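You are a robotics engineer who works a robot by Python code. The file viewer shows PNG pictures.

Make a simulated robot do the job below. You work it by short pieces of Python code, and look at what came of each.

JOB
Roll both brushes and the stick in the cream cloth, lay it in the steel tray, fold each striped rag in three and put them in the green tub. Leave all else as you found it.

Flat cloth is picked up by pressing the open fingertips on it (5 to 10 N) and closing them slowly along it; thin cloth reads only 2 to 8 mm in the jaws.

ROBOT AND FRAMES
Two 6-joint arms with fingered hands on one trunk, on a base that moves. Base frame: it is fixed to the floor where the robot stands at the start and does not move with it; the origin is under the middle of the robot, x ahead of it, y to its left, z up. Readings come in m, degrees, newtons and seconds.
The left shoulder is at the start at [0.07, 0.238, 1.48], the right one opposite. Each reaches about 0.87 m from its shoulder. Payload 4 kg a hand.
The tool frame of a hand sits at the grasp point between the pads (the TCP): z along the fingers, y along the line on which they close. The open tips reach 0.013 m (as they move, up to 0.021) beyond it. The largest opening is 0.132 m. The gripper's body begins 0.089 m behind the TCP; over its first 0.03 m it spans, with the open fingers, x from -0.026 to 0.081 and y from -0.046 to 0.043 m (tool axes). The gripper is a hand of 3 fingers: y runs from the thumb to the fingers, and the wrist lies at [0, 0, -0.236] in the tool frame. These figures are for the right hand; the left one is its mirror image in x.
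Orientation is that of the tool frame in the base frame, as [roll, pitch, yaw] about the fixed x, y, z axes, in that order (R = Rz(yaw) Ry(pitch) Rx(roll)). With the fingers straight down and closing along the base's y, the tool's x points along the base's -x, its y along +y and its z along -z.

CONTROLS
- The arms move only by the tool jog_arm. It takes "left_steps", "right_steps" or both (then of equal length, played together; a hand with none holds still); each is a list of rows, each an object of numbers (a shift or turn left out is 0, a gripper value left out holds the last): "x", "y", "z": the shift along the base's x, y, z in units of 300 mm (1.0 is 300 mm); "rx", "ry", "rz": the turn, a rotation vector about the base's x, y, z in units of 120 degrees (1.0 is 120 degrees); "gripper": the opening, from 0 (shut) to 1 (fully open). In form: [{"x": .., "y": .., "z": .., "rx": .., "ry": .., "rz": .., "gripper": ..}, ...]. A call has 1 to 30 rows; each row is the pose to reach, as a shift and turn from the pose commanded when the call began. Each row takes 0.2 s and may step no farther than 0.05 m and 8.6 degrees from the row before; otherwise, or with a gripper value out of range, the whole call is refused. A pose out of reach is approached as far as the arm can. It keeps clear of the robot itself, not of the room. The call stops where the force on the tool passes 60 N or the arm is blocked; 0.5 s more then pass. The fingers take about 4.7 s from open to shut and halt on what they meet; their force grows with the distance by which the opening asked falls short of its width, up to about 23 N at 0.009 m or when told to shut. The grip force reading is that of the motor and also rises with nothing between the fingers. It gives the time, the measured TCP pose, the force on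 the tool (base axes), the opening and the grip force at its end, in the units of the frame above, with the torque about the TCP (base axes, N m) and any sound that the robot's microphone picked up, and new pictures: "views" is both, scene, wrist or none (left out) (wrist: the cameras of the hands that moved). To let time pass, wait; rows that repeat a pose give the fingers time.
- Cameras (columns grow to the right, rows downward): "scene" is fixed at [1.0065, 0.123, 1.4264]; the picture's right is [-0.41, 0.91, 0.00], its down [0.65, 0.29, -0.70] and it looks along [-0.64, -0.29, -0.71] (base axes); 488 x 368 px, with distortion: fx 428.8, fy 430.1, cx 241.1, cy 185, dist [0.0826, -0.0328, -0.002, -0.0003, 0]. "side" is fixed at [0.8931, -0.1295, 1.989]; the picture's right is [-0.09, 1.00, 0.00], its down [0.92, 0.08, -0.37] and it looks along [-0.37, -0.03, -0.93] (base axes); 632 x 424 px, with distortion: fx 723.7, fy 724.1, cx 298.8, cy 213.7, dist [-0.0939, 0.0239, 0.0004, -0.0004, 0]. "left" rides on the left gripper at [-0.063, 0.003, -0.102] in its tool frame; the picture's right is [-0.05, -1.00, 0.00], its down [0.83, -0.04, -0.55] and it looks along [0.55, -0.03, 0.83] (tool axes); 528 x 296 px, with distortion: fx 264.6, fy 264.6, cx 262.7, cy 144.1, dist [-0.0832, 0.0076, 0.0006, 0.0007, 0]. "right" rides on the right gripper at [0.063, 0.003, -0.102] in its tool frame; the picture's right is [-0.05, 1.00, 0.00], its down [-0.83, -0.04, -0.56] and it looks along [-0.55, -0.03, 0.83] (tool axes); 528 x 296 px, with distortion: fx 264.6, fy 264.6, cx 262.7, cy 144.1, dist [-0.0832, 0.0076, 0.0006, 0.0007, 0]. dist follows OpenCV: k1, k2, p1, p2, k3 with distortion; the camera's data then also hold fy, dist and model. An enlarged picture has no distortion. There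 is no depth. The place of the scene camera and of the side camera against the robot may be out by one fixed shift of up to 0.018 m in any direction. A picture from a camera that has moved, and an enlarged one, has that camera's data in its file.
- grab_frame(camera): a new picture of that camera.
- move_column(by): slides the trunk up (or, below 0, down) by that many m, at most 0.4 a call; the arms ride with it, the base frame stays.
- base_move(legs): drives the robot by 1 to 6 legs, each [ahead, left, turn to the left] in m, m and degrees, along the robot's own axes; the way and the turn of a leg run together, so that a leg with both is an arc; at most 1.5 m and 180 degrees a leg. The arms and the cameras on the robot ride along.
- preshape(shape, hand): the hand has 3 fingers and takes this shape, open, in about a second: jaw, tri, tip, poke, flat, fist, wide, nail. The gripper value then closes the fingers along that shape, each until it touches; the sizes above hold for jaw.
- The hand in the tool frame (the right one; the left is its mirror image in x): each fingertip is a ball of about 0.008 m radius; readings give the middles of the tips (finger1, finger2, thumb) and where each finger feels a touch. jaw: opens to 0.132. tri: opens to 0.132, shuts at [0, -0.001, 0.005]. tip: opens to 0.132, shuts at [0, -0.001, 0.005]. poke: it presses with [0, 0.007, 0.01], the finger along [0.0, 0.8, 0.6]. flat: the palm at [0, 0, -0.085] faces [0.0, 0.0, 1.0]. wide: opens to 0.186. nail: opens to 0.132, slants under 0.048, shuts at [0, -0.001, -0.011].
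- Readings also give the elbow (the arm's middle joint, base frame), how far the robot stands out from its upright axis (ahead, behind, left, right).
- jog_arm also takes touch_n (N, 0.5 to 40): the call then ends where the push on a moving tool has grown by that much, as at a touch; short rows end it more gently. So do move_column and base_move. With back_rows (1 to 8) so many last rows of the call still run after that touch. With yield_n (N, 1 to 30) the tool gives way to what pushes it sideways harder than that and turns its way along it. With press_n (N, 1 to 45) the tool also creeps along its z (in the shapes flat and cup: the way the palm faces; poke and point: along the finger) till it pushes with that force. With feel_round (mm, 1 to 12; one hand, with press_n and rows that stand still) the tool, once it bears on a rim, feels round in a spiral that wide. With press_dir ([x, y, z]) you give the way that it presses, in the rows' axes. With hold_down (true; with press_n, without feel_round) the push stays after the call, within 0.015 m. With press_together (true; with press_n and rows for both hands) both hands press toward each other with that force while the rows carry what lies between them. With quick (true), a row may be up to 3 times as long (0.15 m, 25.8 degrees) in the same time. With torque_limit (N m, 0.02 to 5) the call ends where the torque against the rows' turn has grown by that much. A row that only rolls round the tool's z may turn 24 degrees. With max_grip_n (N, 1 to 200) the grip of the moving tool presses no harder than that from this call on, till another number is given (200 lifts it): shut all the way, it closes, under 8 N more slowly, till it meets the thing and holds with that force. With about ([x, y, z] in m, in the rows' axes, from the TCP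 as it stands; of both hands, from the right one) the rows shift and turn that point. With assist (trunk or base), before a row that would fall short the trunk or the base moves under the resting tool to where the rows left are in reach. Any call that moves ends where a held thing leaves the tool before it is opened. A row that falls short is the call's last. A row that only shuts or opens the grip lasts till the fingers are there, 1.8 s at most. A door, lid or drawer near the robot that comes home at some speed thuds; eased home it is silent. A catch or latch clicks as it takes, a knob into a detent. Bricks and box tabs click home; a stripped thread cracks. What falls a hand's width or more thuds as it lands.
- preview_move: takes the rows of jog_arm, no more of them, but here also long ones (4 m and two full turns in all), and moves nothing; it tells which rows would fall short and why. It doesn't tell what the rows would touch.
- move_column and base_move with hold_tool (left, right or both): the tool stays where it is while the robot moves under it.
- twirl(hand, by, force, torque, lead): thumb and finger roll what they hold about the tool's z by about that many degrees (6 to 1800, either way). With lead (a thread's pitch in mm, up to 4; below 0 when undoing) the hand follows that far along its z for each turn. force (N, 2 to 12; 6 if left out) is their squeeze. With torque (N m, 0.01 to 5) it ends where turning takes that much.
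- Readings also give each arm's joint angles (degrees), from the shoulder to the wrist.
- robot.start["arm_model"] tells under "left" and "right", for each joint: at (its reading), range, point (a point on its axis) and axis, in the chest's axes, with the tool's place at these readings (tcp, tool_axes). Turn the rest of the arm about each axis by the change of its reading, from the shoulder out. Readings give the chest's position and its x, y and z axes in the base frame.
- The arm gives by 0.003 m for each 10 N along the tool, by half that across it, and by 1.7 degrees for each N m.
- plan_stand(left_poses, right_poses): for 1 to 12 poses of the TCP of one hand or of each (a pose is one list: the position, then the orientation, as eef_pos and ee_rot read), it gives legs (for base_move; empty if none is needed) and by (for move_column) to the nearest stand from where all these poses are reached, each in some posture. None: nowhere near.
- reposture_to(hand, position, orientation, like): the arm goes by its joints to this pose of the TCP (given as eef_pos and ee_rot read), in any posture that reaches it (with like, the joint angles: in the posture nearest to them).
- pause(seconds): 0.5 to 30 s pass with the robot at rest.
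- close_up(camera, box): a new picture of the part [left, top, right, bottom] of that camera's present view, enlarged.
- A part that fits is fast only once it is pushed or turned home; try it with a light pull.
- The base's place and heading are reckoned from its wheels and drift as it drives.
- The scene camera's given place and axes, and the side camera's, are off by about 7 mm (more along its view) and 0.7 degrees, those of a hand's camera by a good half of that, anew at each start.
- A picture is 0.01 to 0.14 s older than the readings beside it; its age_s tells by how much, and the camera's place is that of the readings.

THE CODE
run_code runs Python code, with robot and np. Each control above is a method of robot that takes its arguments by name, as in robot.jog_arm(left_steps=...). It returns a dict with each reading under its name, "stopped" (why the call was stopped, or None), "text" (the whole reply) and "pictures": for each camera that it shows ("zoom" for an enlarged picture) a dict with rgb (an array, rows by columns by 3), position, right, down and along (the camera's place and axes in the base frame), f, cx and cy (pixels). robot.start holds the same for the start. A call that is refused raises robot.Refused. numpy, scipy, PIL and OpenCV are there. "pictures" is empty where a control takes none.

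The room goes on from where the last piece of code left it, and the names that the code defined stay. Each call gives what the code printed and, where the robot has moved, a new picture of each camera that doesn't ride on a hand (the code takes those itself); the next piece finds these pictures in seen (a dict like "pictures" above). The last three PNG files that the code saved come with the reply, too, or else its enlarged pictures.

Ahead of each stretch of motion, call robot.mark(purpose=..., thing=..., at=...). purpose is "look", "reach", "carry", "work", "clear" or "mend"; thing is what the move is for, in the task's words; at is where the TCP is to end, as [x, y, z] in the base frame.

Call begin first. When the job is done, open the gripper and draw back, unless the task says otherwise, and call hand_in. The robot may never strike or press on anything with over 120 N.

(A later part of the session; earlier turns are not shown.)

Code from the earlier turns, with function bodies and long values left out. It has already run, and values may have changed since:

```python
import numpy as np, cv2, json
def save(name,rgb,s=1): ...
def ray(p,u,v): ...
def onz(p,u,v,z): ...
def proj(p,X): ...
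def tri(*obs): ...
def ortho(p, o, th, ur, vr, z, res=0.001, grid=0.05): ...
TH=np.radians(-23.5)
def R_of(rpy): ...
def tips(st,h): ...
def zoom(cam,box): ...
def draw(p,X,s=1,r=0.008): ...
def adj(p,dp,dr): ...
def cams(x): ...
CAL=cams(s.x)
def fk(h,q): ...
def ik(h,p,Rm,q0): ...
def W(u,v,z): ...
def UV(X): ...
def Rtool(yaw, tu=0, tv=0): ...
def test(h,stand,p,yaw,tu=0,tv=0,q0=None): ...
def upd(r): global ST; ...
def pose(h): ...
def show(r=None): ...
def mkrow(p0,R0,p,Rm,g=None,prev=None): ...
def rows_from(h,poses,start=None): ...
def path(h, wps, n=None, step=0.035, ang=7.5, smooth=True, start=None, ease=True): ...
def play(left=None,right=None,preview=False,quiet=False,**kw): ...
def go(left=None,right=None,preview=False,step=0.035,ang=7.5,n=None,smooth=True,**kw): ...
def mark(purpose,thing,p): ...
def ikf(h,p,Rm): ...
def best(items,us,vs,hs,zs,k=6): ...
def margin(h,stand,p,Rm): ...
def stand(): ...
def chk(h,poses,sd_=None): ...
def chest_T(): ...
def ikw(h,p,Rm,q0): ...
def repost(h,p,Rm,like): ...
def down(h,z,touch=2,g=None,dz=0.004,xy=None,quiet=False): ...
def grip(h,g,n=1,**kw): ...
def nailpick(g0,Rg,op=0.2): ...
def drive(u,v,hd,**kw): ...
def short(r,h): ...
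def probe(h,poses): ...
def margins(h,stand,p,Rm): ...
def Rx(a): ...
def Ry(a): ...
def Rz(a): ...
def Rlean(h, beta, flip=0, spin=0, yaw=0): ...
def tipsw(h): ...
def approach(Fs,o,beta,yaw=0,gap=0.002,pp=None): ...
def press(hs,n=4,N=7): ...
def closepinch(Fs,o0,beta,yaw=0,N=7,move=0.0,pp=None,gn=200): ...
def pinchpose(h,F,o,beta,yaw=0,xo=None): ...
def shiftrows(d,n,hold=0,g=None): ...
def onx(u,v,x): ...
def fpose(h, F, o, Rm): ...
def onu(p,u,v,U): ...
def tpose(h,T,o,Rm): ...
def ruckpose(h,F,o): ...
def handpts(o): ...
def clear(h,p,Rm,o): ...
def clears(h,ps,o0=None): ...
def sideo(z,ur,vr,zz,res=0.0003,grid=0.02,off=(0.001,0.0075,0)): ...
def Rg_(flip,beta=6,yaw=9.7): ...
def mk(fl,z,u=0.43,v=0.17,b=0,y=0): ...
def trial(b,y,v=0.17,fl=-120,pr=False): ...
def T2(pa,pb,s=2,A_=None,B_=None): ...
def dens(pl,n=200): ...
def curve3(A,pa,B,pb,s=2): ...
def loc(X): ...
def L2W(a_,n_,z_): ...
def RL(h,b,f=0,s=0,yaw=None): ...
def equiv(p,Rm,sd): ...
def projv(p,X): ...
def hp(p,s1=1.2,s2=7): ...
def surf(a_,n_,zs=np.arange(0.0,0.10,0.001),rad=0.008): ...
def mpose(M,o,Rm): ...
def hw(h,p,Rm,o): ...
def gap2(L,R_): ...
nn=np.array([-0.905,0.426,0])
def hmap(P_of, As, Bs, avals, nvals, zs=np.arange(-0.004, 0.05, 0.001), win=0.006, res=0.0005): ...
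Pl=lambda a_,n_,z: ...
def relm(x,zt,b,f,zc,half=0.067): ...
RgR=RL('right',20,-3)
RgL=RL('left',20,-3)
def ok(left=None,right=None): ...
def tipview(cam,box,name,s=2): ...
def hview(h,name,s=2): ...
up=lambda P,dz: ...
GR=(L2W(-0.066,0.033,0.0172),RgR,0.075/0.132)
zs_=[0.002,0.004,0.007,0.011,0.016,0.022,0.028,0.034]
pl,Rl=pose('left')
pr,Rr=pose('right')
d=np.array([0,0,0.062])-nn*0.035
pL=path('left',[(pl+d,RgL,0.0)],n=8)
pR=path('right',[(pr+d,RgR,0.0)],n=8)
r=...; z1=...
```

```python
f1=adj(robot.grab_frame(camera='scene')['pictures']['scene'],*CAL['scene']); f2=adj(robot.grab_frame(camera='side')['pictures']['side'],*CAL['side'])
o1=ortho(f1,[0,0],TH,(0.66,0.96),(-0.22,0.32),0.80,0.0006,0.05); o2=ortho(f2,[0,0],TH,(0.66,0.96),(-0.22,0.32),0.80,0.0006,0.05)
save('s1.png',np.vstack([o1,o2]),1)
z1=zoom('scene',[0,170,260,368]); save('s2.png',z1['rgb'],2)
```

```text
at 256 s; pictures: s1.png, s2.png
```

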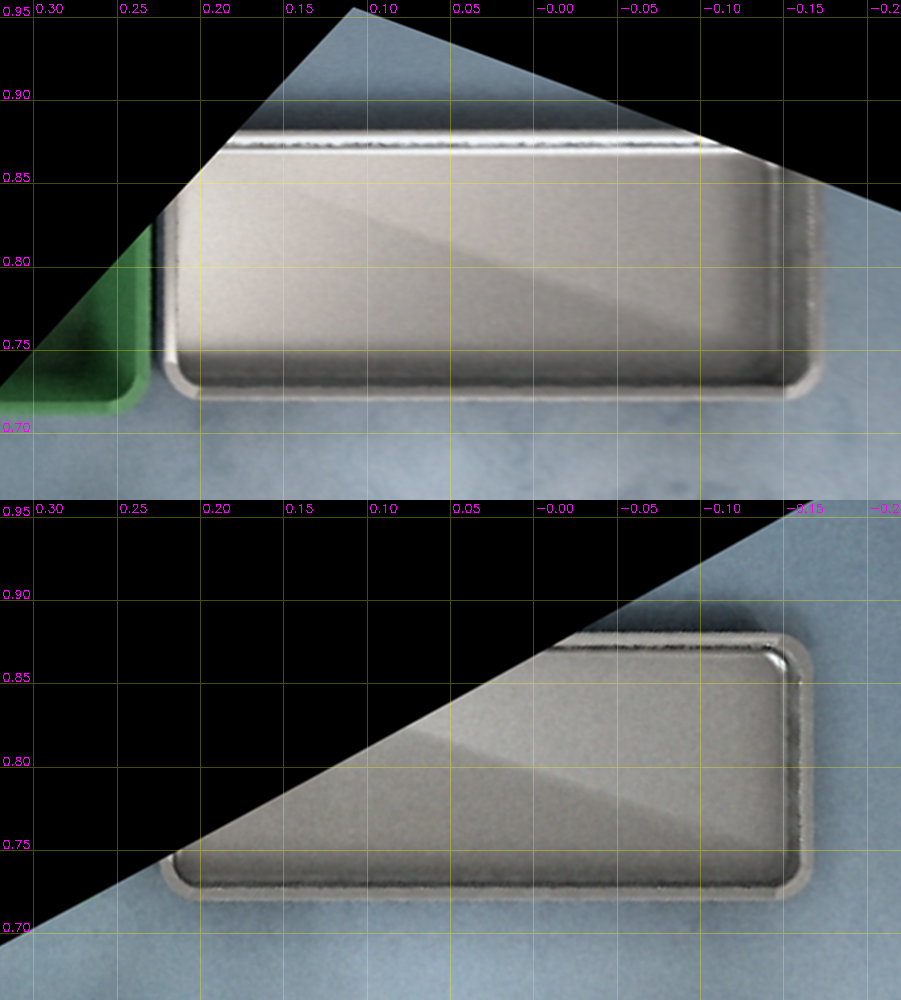

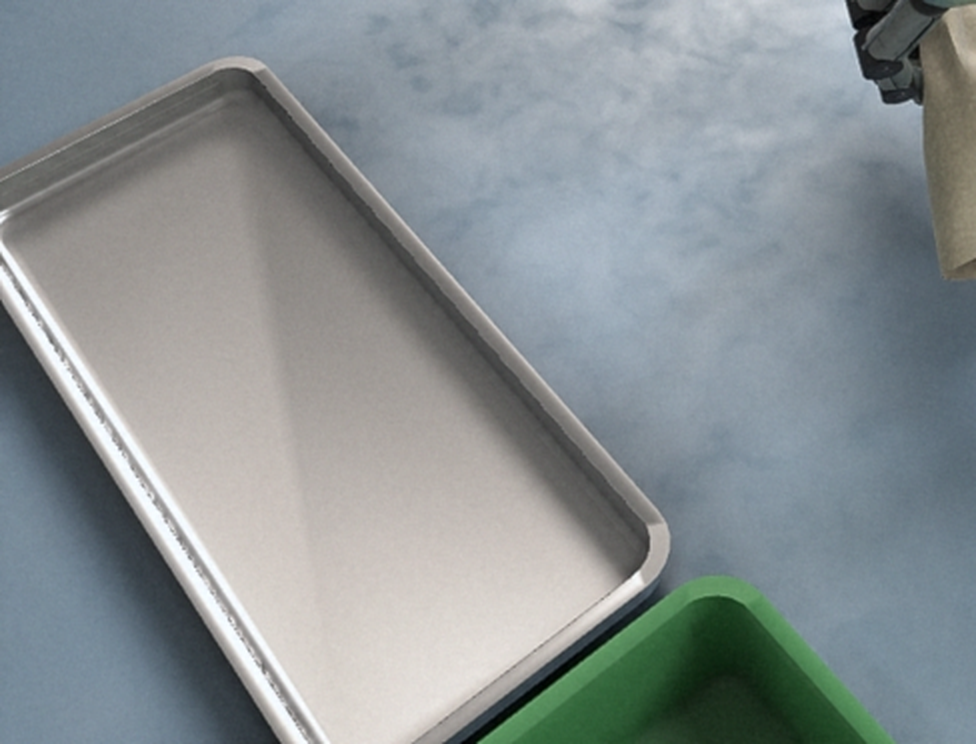

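```python
mark('carry','cream cloth roll',[0.80,-0.025,0.81])
drive(0.198,0.030,0)
z1=tipview('scene',[0,110,300,368],'s1.png')
cl=hview('left','s2.png'); cr=hview('right','s3.png')
```

```text
left uvz [0.9145 0.1759 0.9003] z [ 0.05 -0.34 -0.94] y [1.   0.   0.05] open 0.0201 gf 9.9 F [0.8 0.6 1. ] q [45.8, -10.1, 0.0, 60.7, 12.7, -101.0, 9.5]
right uvz [0.9188 0.0605 0.9028] z [ 0.05  0.34 -0.94] y [1.   0.01 0.05] open 0.0205 gf 9.5 F [-0.5 -0.2  0.1] q [47.6, -12.3, 0.0, 57.3, 11.3, -99.3, 10.3]
t 259.4 stopped None chest [0.278 0.105 1.261] base [0.2926, -0.0114, -23.3]
  | left_touch: [-, -, [0.0012, -0.0121, 0.0042]]
  | right_touch: [-, [-0.0158, 0.0183, 0.0142], [-0.0032, -0.0185, 0.0114]]
at 260 s; pictures: scene, side, s1.png, s2.png, s3.png
```

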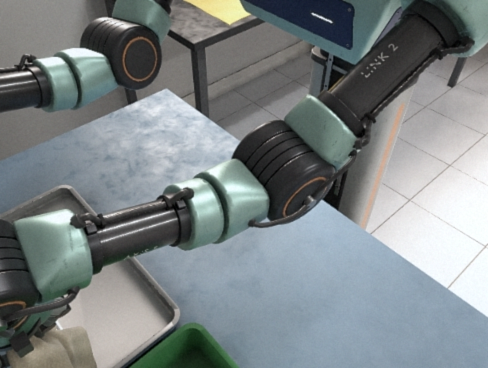

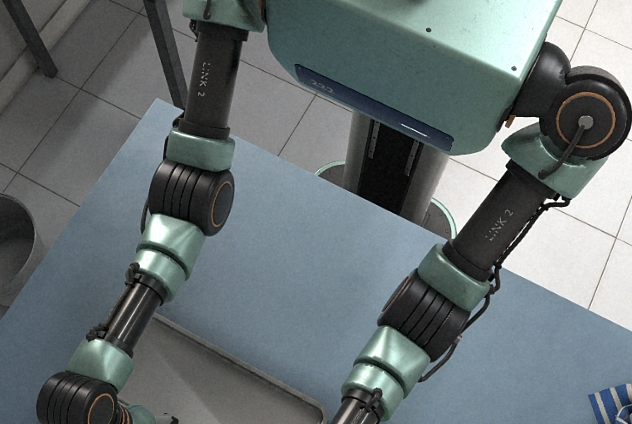

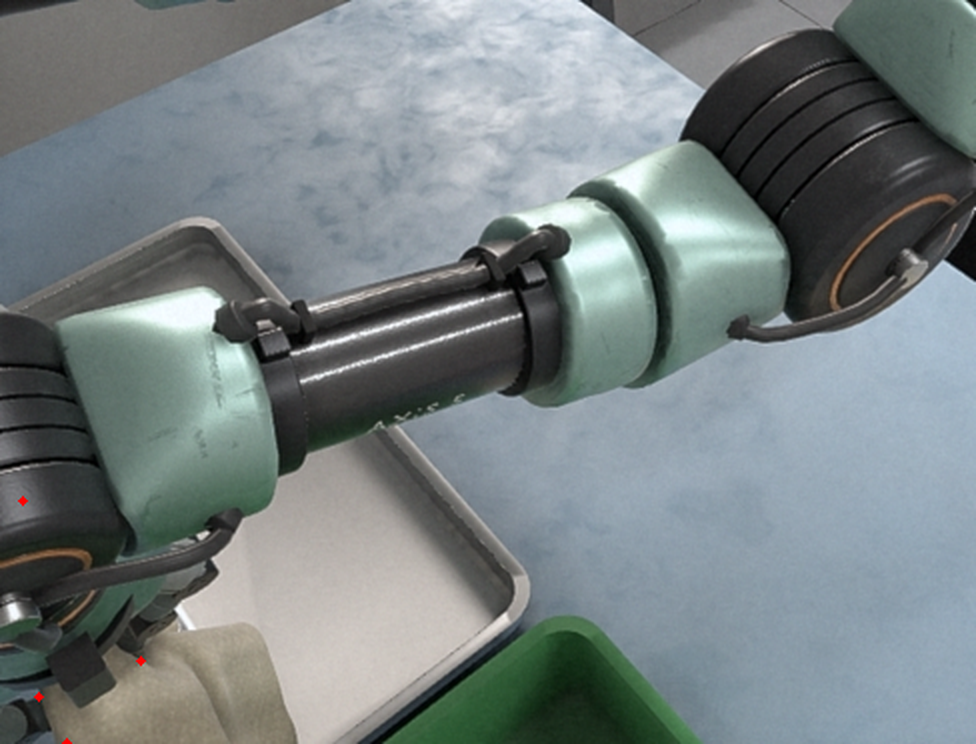

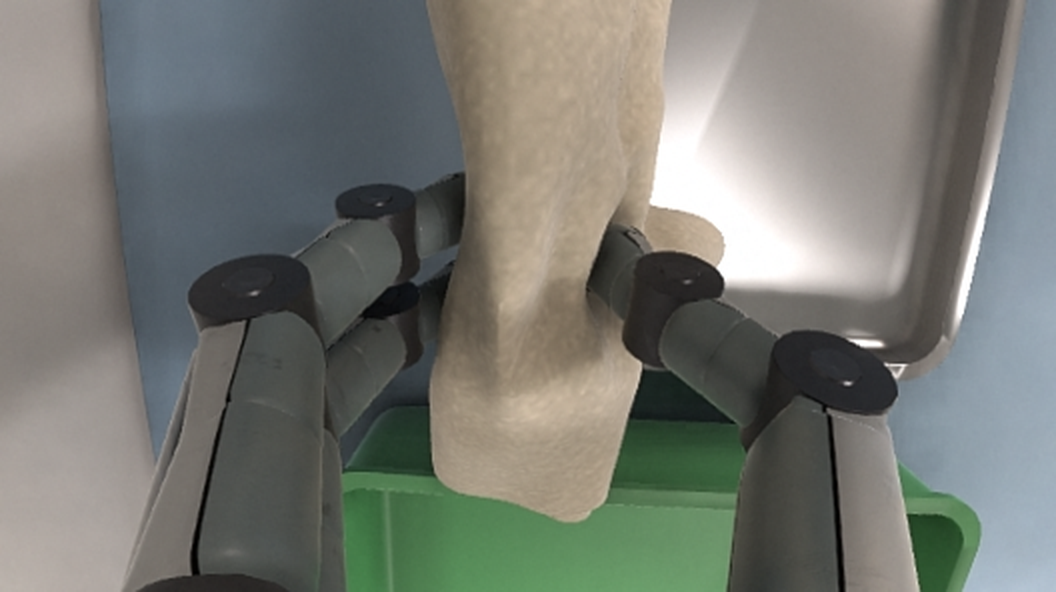

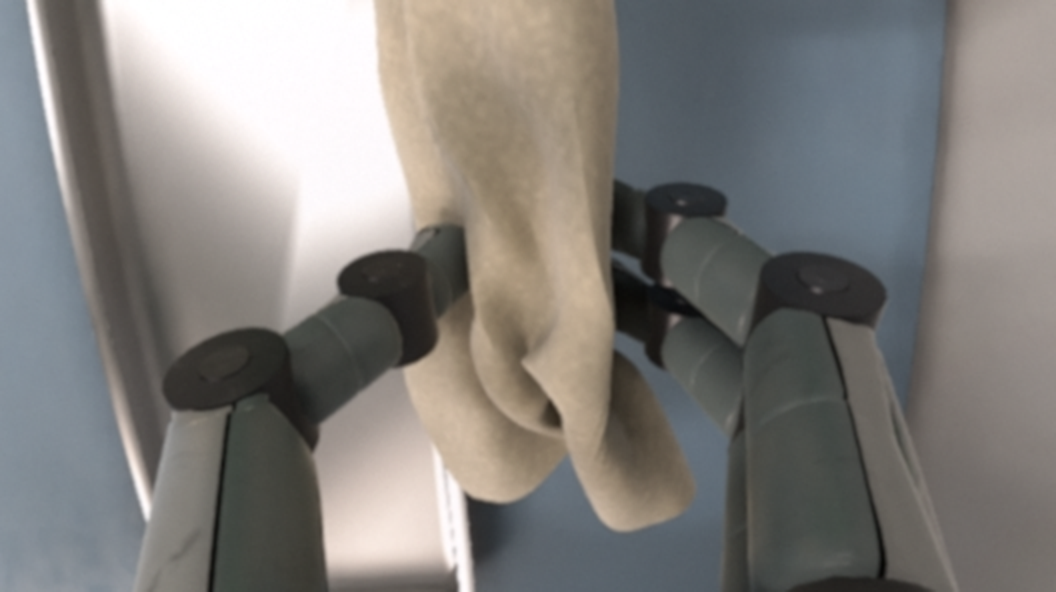

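```python
def drive(u,v,hd,**kw):
    s=stand(); d=np.array([u-s[0],v-s[1],0]); th=hd-s[2]
    l=Rz(-(s[2]+th/2))@d; t=np.radians(th)
    if abs(t)>1e-3: l=l*(t/2)/np.sin(t/2)
    r=robot.base_move(legs=[[float(l[0]),float(l[1]),float(th)]],**kw); upd(r); show(r); return r
clc=adj(cl,*CAL['left'])
for x,y in [(1021,20),(992,200),(965,310),(880,378),(700,372)]: print('L',UV(onz(clc,x/2,y/2,0.805)).round(4))
for x,y in [(30,10),(75,260),(143,510),(470,540)]: print('R',UV(onz(cr,x/2,y/2,0.805)).round(4))
```

```text
L [0.7251 0.0822 0.805 ]
L [0.723  0.1535 0.805 ]
L [0.7239 0.201  0.805 ]
L [0.7562 0.2341 0.805 ]
L [0.8371 0.2357 0.805 ]
R [0.7278 0.1559 0.805 ]
R [0.7278 0.0543 0.805 ]
R [ 0.7301 -0.069   0.805 ]
R [ 0.8884 -0.0906  0.805 ]
at 260 s; pictures: none, as the robot has not moved
```

```python
s=stand()
mark('carry','cream cloth roll',[0.80,-0.015,0.81])
drive(s[0]-0.070,s[1]-0.068,s[2])
z1=tipview('scene',[0,150,260,368],'s1.png')
cl=hview('left','s2.png'); cr=hview('right','s3.png')
```

```text
left uvz [0.8438 0.107  0.9004] z [ 0.05 -0.34 -0.94] y [1.   0.01 0.05] open 0.0201 gf 9.9 F [ 1.  -0.3  1.2] q [45.8, -10.1, 0.0, 60.5, 12.7, -100.9, 9.5]
right uvz [ 0.8482 -0.0081  0.9029] z [ 0.04  0.34 -0.94] y [1.   0.01 0.05] open 0.0205 gf 9.9 F [-0.6  0.5  0.2] q [47.7, -12.3, 0.0, 57.1, 11.3, -99.2, 10.3]
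t 263.6 stopped None chest [0.206 0.036 1.261] base [0.2019, -0.0478, -23.3]
  | left_touch: [-, -, [0.0007, -0.0118, 0.0037]]
  | right_touch: [-, [-0.0153, 0.018, 0.014], [-0.0041, -0.0175, 0.011]]
at 264 s; pictures: scene, side, s1.png, s2.png, s3.png
```

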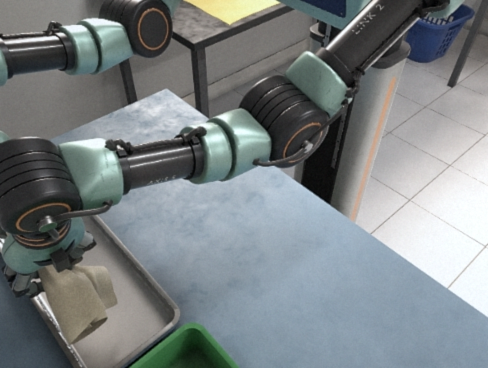

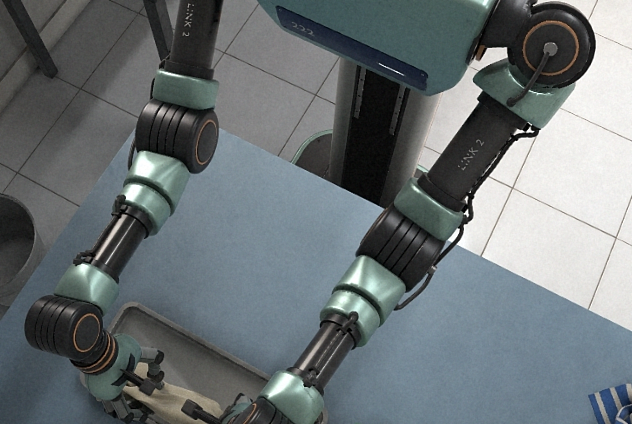

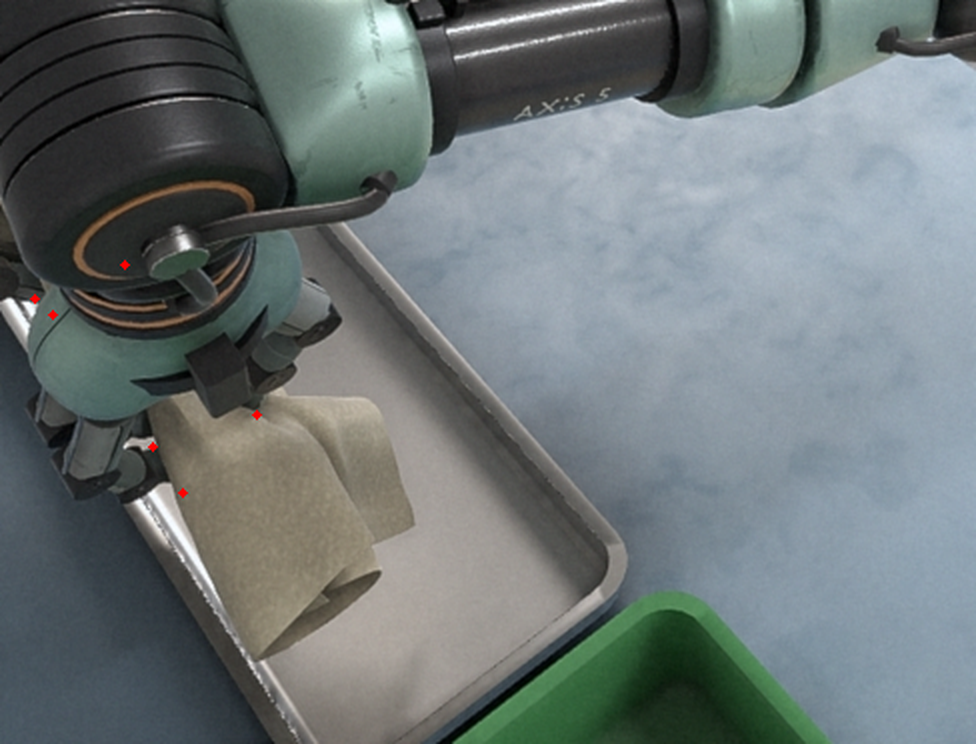

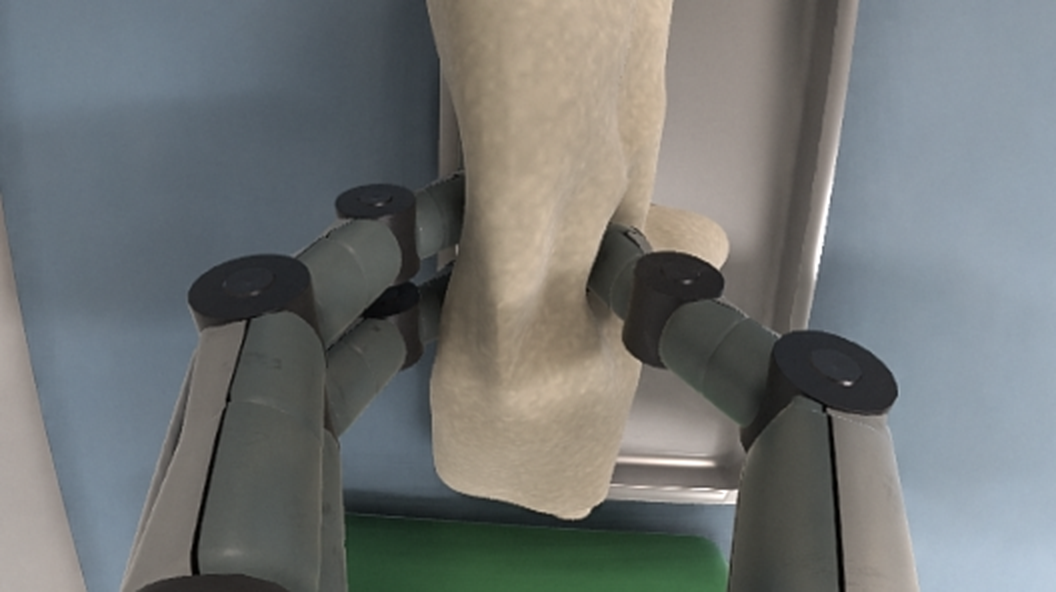

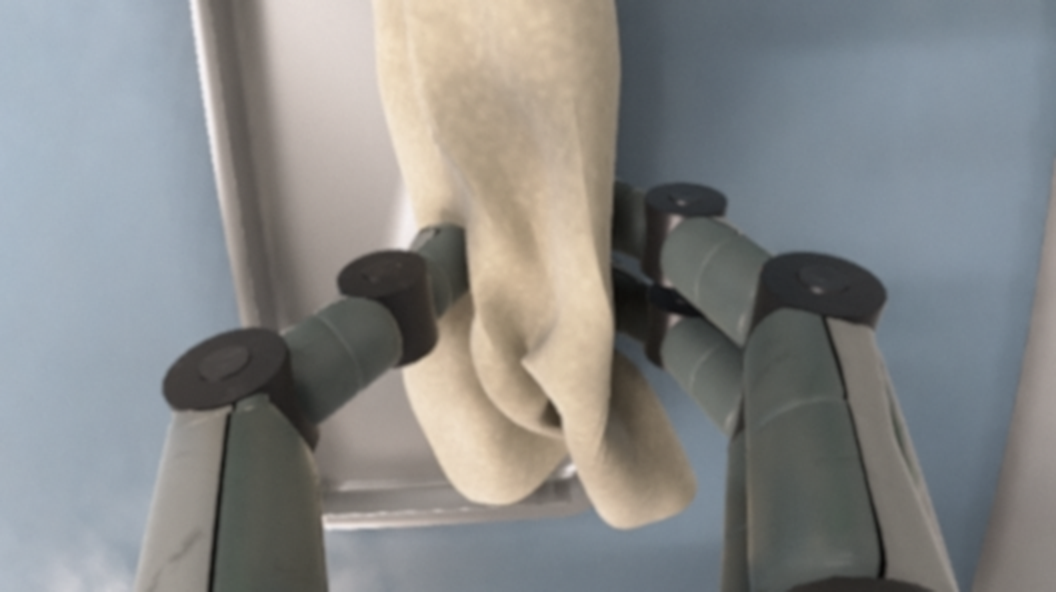

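```python
print(pose('left')[0], pose('right')[0], stand())
clc=adj(cl,*CAL['left'])
for x,y in [(857,10),(832,200),(810,330),(730,504),(615,500),(440,100)]: print('L',UV(onz(clc,x/2,y/2,0.805)).round(4))
for x,y in [(191,10),(215,180),(238,320),(330,529),(560,517)]: print('R',UV(onz(cr,x/2,y/2,0.805)).round(4))
z1=zoom('scene',[20,245,160,360]); save('s1.png',z1['rgb'],2)
z2=zoom('side',[70,330,270,424]); save('s2.png',z2['rgb'],2)
```

```text
[0.84380145 0.1070432  0.9004    ] [ 0.84816241 -0.00806493  0.9029    ] (np.float64(0.20643955386295748), np.float64(0.035567549829346935), 0.1999999999999993, np.float64(1.2606))
L [0.7234 0.0176 0.805 ]
L [0.7221 0.0903 0.805 ]
L [0.7215 0.1453 0.805 ]
L [0.7425 0.232  0.805 ]
L [0.7964 0.2329 0.805 ]
L [0.8811 0.0617 0.805 ]
R [0.7254 0.0803 0.805 ]
R [0.7261 0.015  0.805 ]
R [ 0.7263 -0.044   0.805 ]
R [ 0.7515 -0.1498  0.805 ]
R [ 0.8616 -0.1486  0.805 ]
at 264 s; pictures: s1.png, s2.png
```

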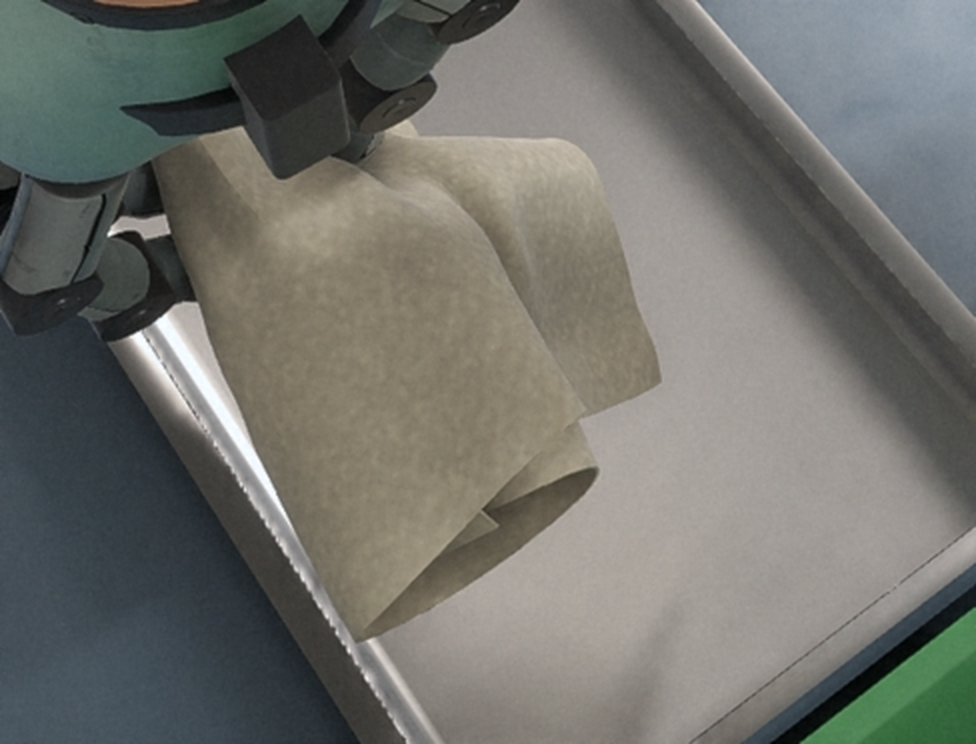

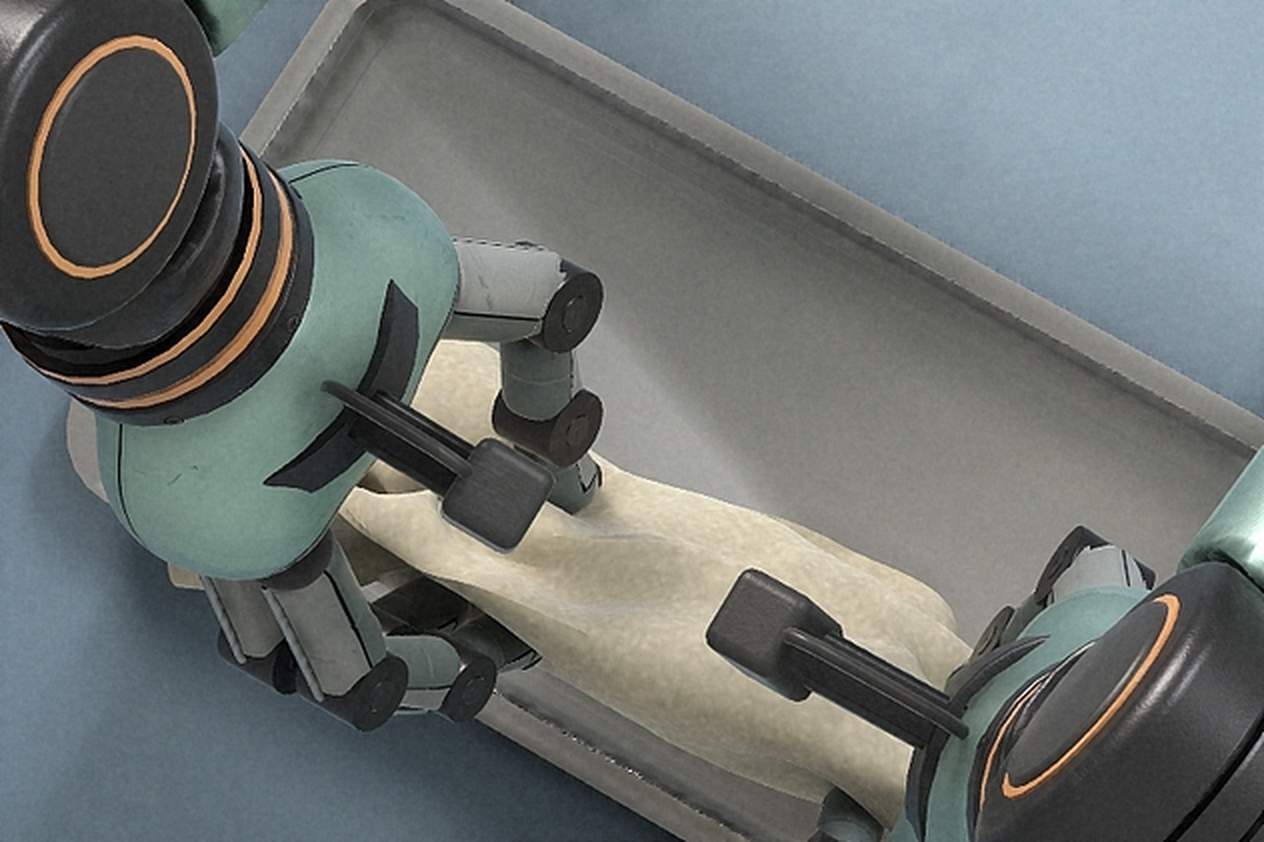

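```python
pl,Rl=pose('left'); pr,Rr=pose('right')
def tk(p,R0_,du,dz,fl): return (p+np.array([du,-0.004*min(1,-dz/0.04),dz]),Ry(fl)@R0_,0.0)
seq=[(0.005,-0.045,0),(0.000,-0.062,2),(-0.025,-0.073,6),(-0.050,-0.079,11)]
print(np.round((Ry(10)@Rl)[:,2],2))
pL=path('left',[tk(pl,Rl,*s_) for s_ in seq],n=14); pR=path('right',[tk(pr,Rr,*s_) for s_ in seq],n=14)
print(chk('left',pL),chk('right',pR),pL[-1][0],pR[-1][0])
if ok(pL,pR):
    mark('carry','cream cloth roll',pR[-1][0])
    r=play(left=pL,right=pR,views='wrist')
    save('s2.png',r['pictures']['left']['rgb'],2); save('s3.png',r['pictures']['right']['rgb'],2)
    z1=zoom('scene',[20,215,200,360]); save('s1.png',z1['rgb'],2)
```

```text
[-0.11 -0.34 -0.93]
(0.023, 'far', 7) (0.017, 'far', 7) [0.79380145 0.1030432  0.8214    ] [ 0.79816241 -0.01206493  0.8239    ]
left uvz [0.7939 0.1032 0.822 ] z [-0.13 -0.34 -0.93] y [ 0.99  0.01 -0.14] open 0.0201 gf 9.8 F [0.8 0.8 0.9] q [42.2, -9.9, 0.0, 52.3, 13.7, -99.8, 10.3]
right uvz [ 0.7986 -0.0117  0.8245] z [-0.13  0.35 -0.93] y [ 0.99  0.01 -0.14] open 0.0205 gf 10.2 F [-0.5 -1.   0.4] q [43.8, -11.0, 0.0, 49.6, 13.4, -98.4, 10.5]
t 267.3 stopped None chest [0.207 0.037 1.261] base [0.2022, -0.0477, -23.3]
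  | left_touch: [-, -, [0.0008, -0.0122, 0.005]]
  | right_touch: [-, [-0.016, 0.0185, 0.0143], [-0.0048, -0.0182, 0.0127]]
  | left joints allow a turn about the tool's z of: [180.0, -160.0]
  | right joints allow a turn about the tool's z of: [160.0, -180.0]
at 268 s; pictures: scene, side, s2.png, s3.png, s1.png
```

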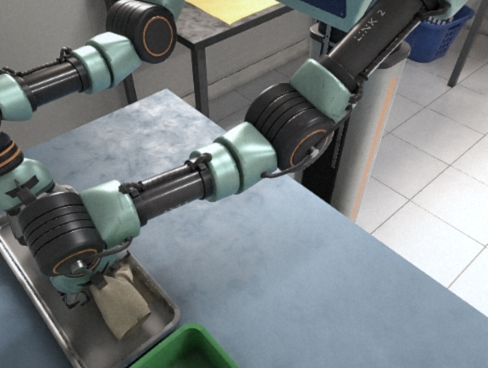

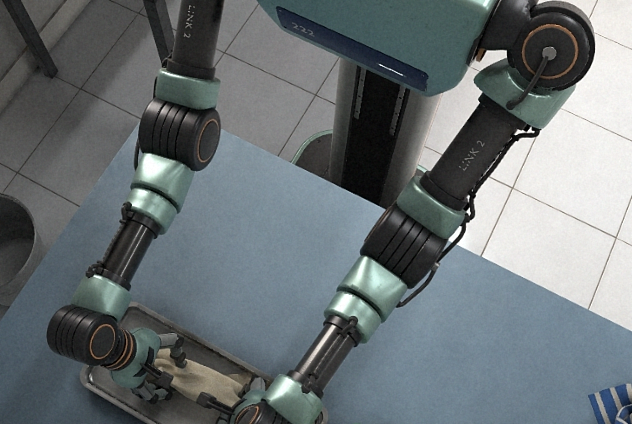

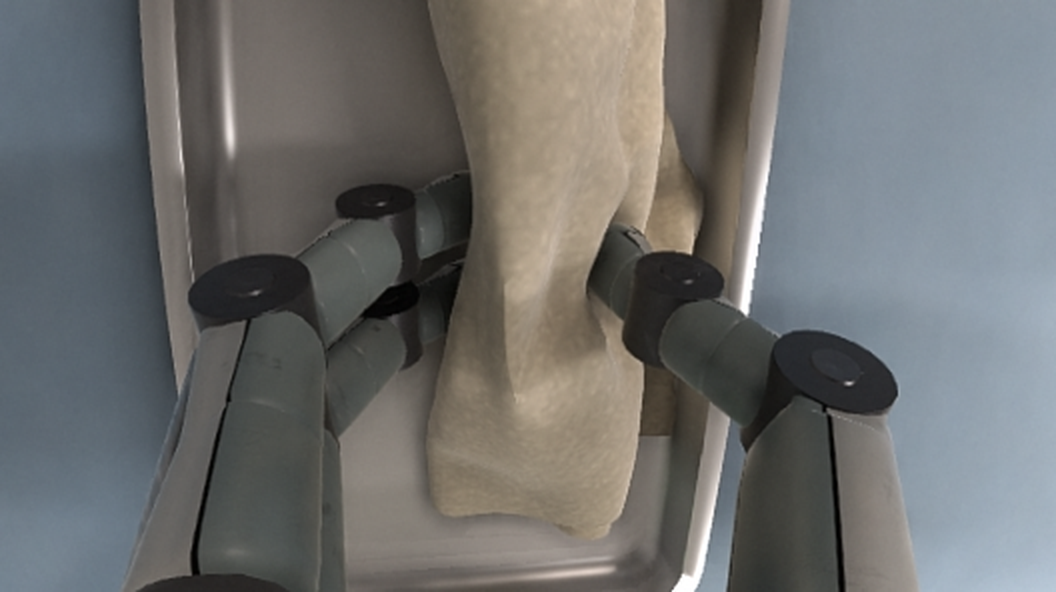

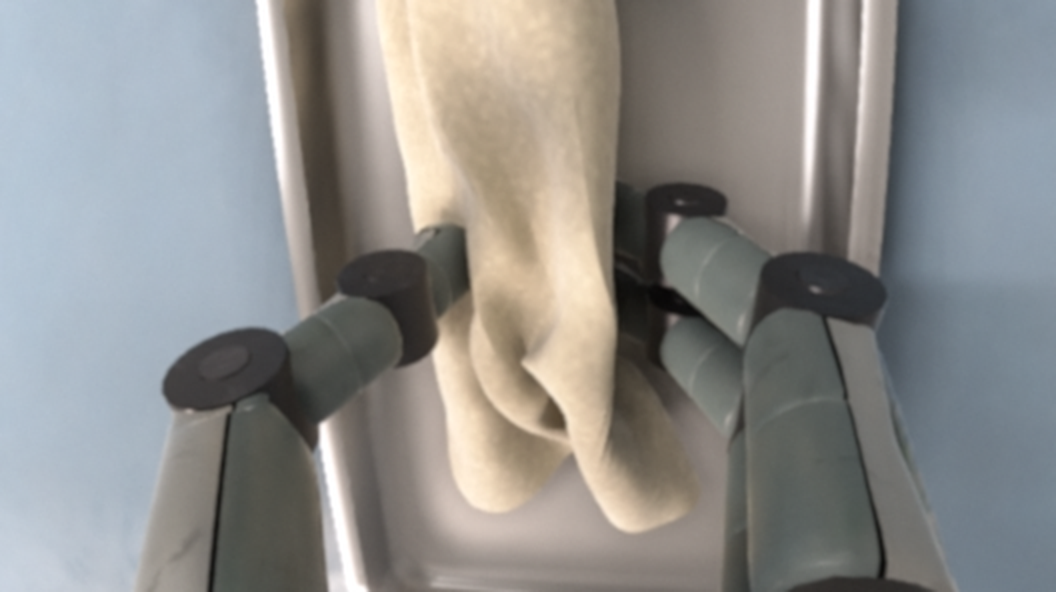

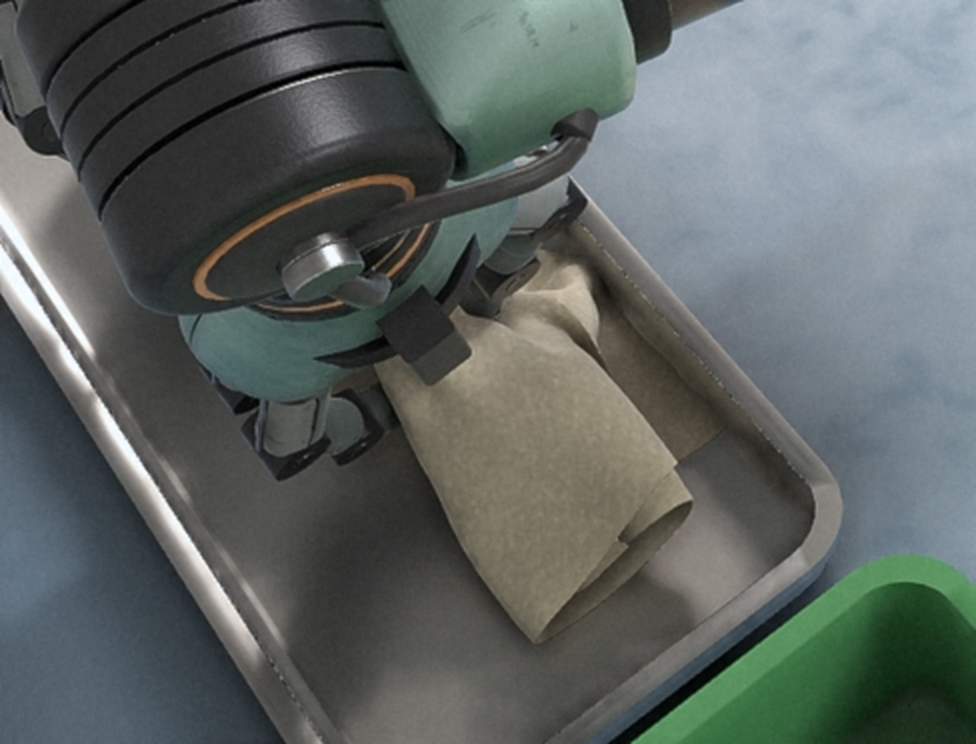

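```python
pl,_=pose('left'); pr,_=pose('right')
def tk2(h,u,z,fl):
    p=(pl if h=='left' else pr).copy(); p[0]=u+(-0.002 if h=='left' else 0.002); p[2]=z+(0 if h=='left' else 0.002)
    return (p,Rlean(h,20,fl),0.0)
seq1=[(0.815,0.865,4),(0.865,0.89,-8),(0.925,0.885,-22),(0.938,0.852,-26)]
seq2=[(0.90,0.845,-16),(0.86,0.843,-6),(0.825,0.83,2),(0.803,0.817,7)]
PL=path('left',[tk2('left',*s_) for s_ in seq1],n=13); PR=path('right',[tk2('right',*s_) for s_ in seq1],n=13)
PL2=path('left',[tk2('left',*s_) for s_ in seq2],n=15,start=PL[-1]); PR2=path('right',[tk2('right',*s_) for s_ in seq2],n=15,start=PR[-1])
print(chk('left',PL),chk('right',PR),chk('left',PL2),chk('right',PR2))
print(ok(PL+PL2,PR+PR2))
```

```text
Traceback (most recent call last):
  File "code118", line 8, in <module>
    PL2=path('left',[tk2('left',*s_) for s_ in seq2],n=15,start=PL[-1]); PR2=path('right',[tk2('right',*s_) for s_ in seq2],n=15,start=PR[-1])
  File "code7", line 38, in path
    p0,R0=pose(h) if start is None else start
    ^^^^^
ValueError: too many values to unpack (expected 2)
at 268 s; pictures: none, as the robot has not moved
```

```python
PL2=path('left',[tk2('left',*s_) for s_ in seq2],n=15,start=PL[-1][:2]); PR2=path('right',[tk2('right',*s_) for s_ in seq2],n=15,start=PR[-1][:2])
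print(chk('left',PL),chk('right',PR),chk('left',PL2),chk('right',PR2))
print([P[2] for P in PL2[:3]])
print(ok(PL+PL2,PR+PR2))
```

```text
(0.02, 'far', 12) (0.016, 'far', 12) (0.021, 'far', 0) (0.017, 'far', 0)
[0.0, 0.0, 0.0]
True
at 272 s; pictures: scene, side
```

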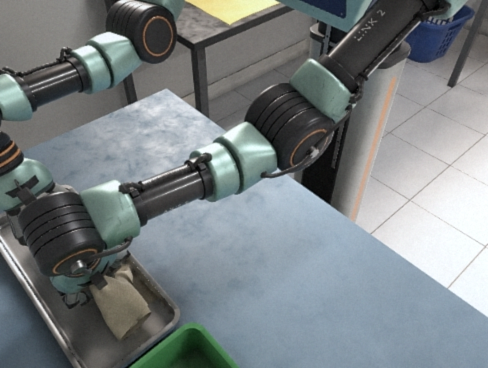

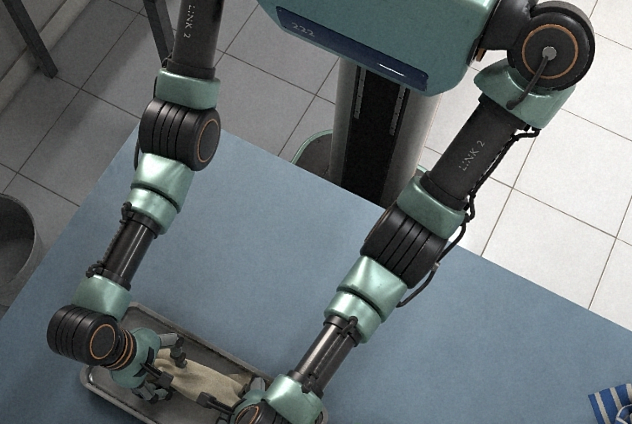

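```python
mark('mend','cream cloth roll',PR2[-1][0])
r=play(left=PL,right=PR,views='wrist')
save('s2.png',r['pictures']['left']['rgb'],2); save('s3.png',r['pictures']['right']['rgb'],2)
z1=zoom('scene',[0,250,150,368]); save('s1.png',z1['rgb'],2)
```

```text
left uvz [0.9357 0.1032 0.851 ] z [ 0.41 -0.34 -0.84] y [0.9  0.   0.44] open 0.0201 gf 10.0 F [ 1.7 -0.2  1.1] q [45.8, -9.7, 0.0, 47.6, 11.8, -66.8, -1.7]
right uvz [ 0.9395 -0.0115  0.8533] z [ 0.41  0.34 -0.85] y [ 0.9  -0.    0.43] open 0.0201 gf 10.0 F [-1.6  0.6 -0.8] q [47.5, -10.8, 0.0, 44.8, 10.7, -65.6, -0.2]
t 274.7 stopped None chest [0.208 0.036 1.261] base [0.2022, -0.0477, -23.3]
  | left_touch: [-, -, [0.0012, -0.0119, 0.0037]]
  | left joints allow a turn about the tool's z of: [170.0, -170.0]
  | right joints allow a turn about the tool's z of: [170.0, -170.0]
at 275 s; pictures: scene, side, s2.png, s3.png, s1.png
```

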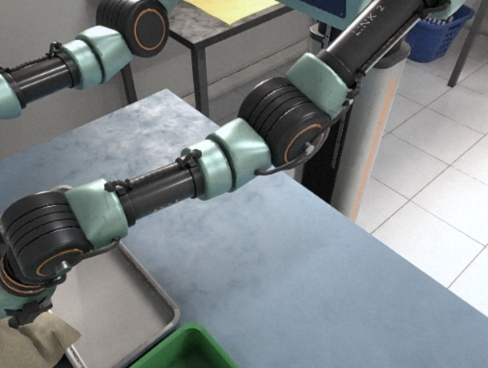

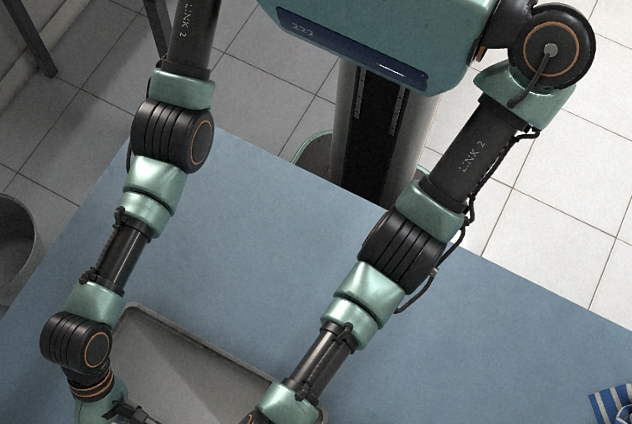

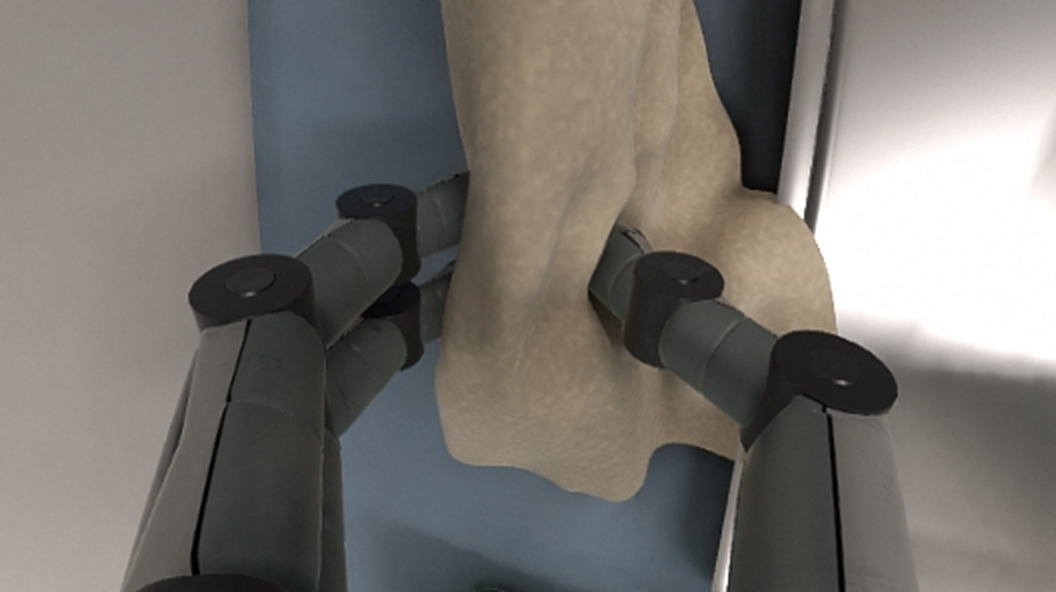

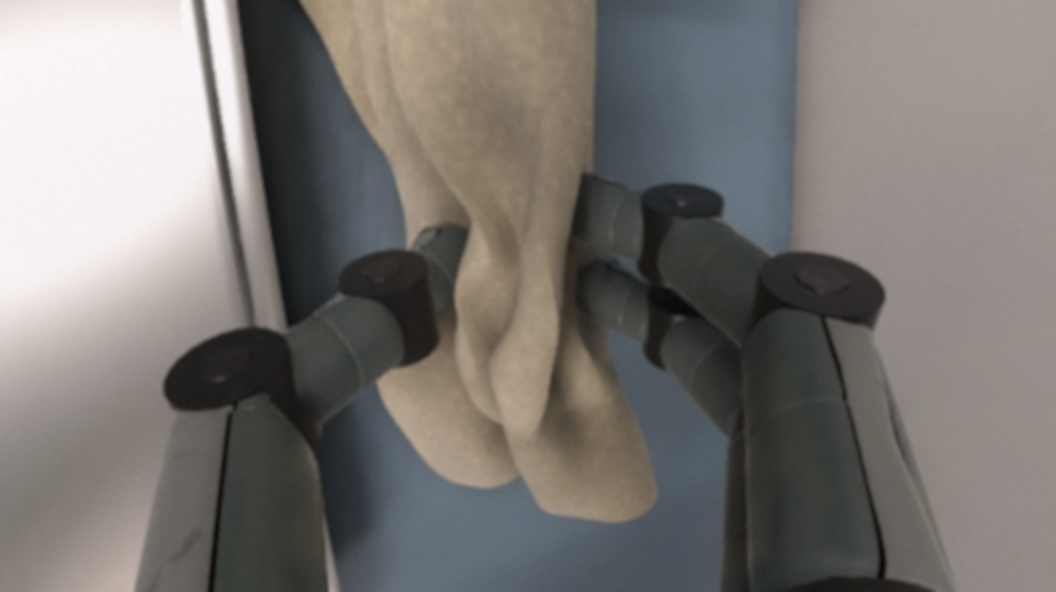

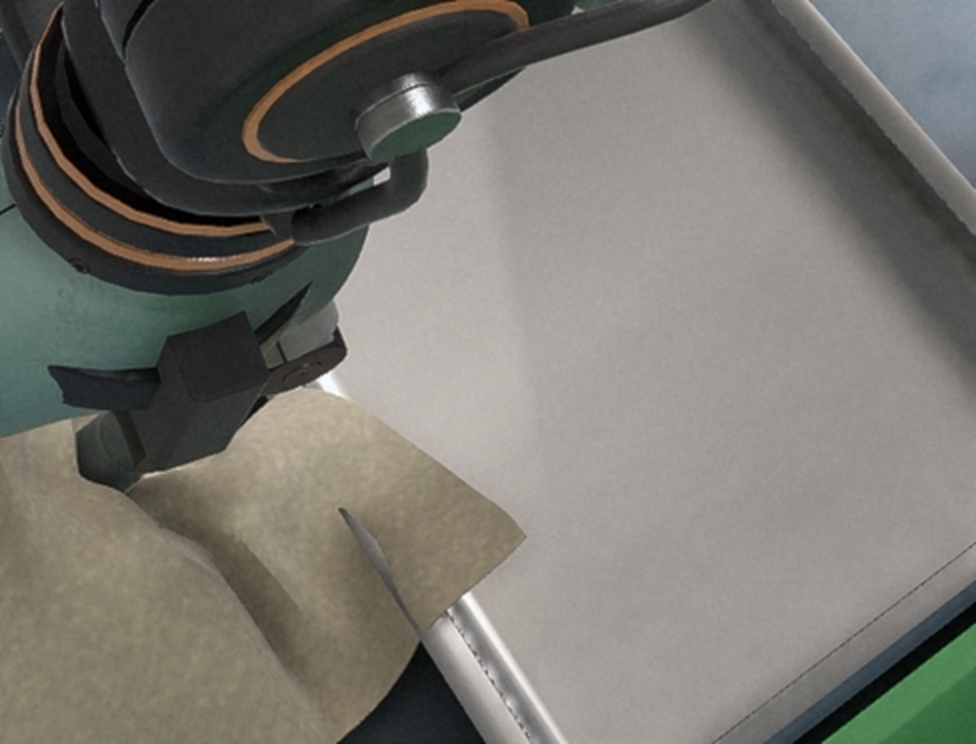

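```python
s=stand()
drive(s[0]+0.04,s[1],s[2])
cl=hview('left','s2.png'); cr=hview('right','s3.png')
z1=zoom('scene',[0,270,130,368]); save('s1.png',z1['rgb'],2)
```

```text
left uvz [0.9356 0.1031 0.8514] z [ 0.41 -0.34 -0.85] y [ 0.9  -0.    0.44] open 0.0 gf 10.0 F [1.3 0.2 1.3] q [45.8, -9.7, 0.0, 47.6, 11.8, -66.8, -1.7]
right uvz [ 0.9397 -0.0114  0.8537] z [ 0.41  0.34 -0.85] y [ 0.9  -0.    0.43] open 0.0 gf 10.1 F [-0.7  0.4 -0.1] q [47.6, -10.8, 0.0, 44.6, 10.7, -65.6, -0.2]
t 278.6 stopped stopped in leg 1: the held thing left the tool; the commanded pose is now the measured one chest [0.207 0.037 1.261] base [0.2022, -0.0477, -23.3]
  | stopped in leg 1: the held thing left the tool; the commanded pose is now the measured one
at 279 s; pictures: scene, side, s2.png, s3.png, s1.png
```

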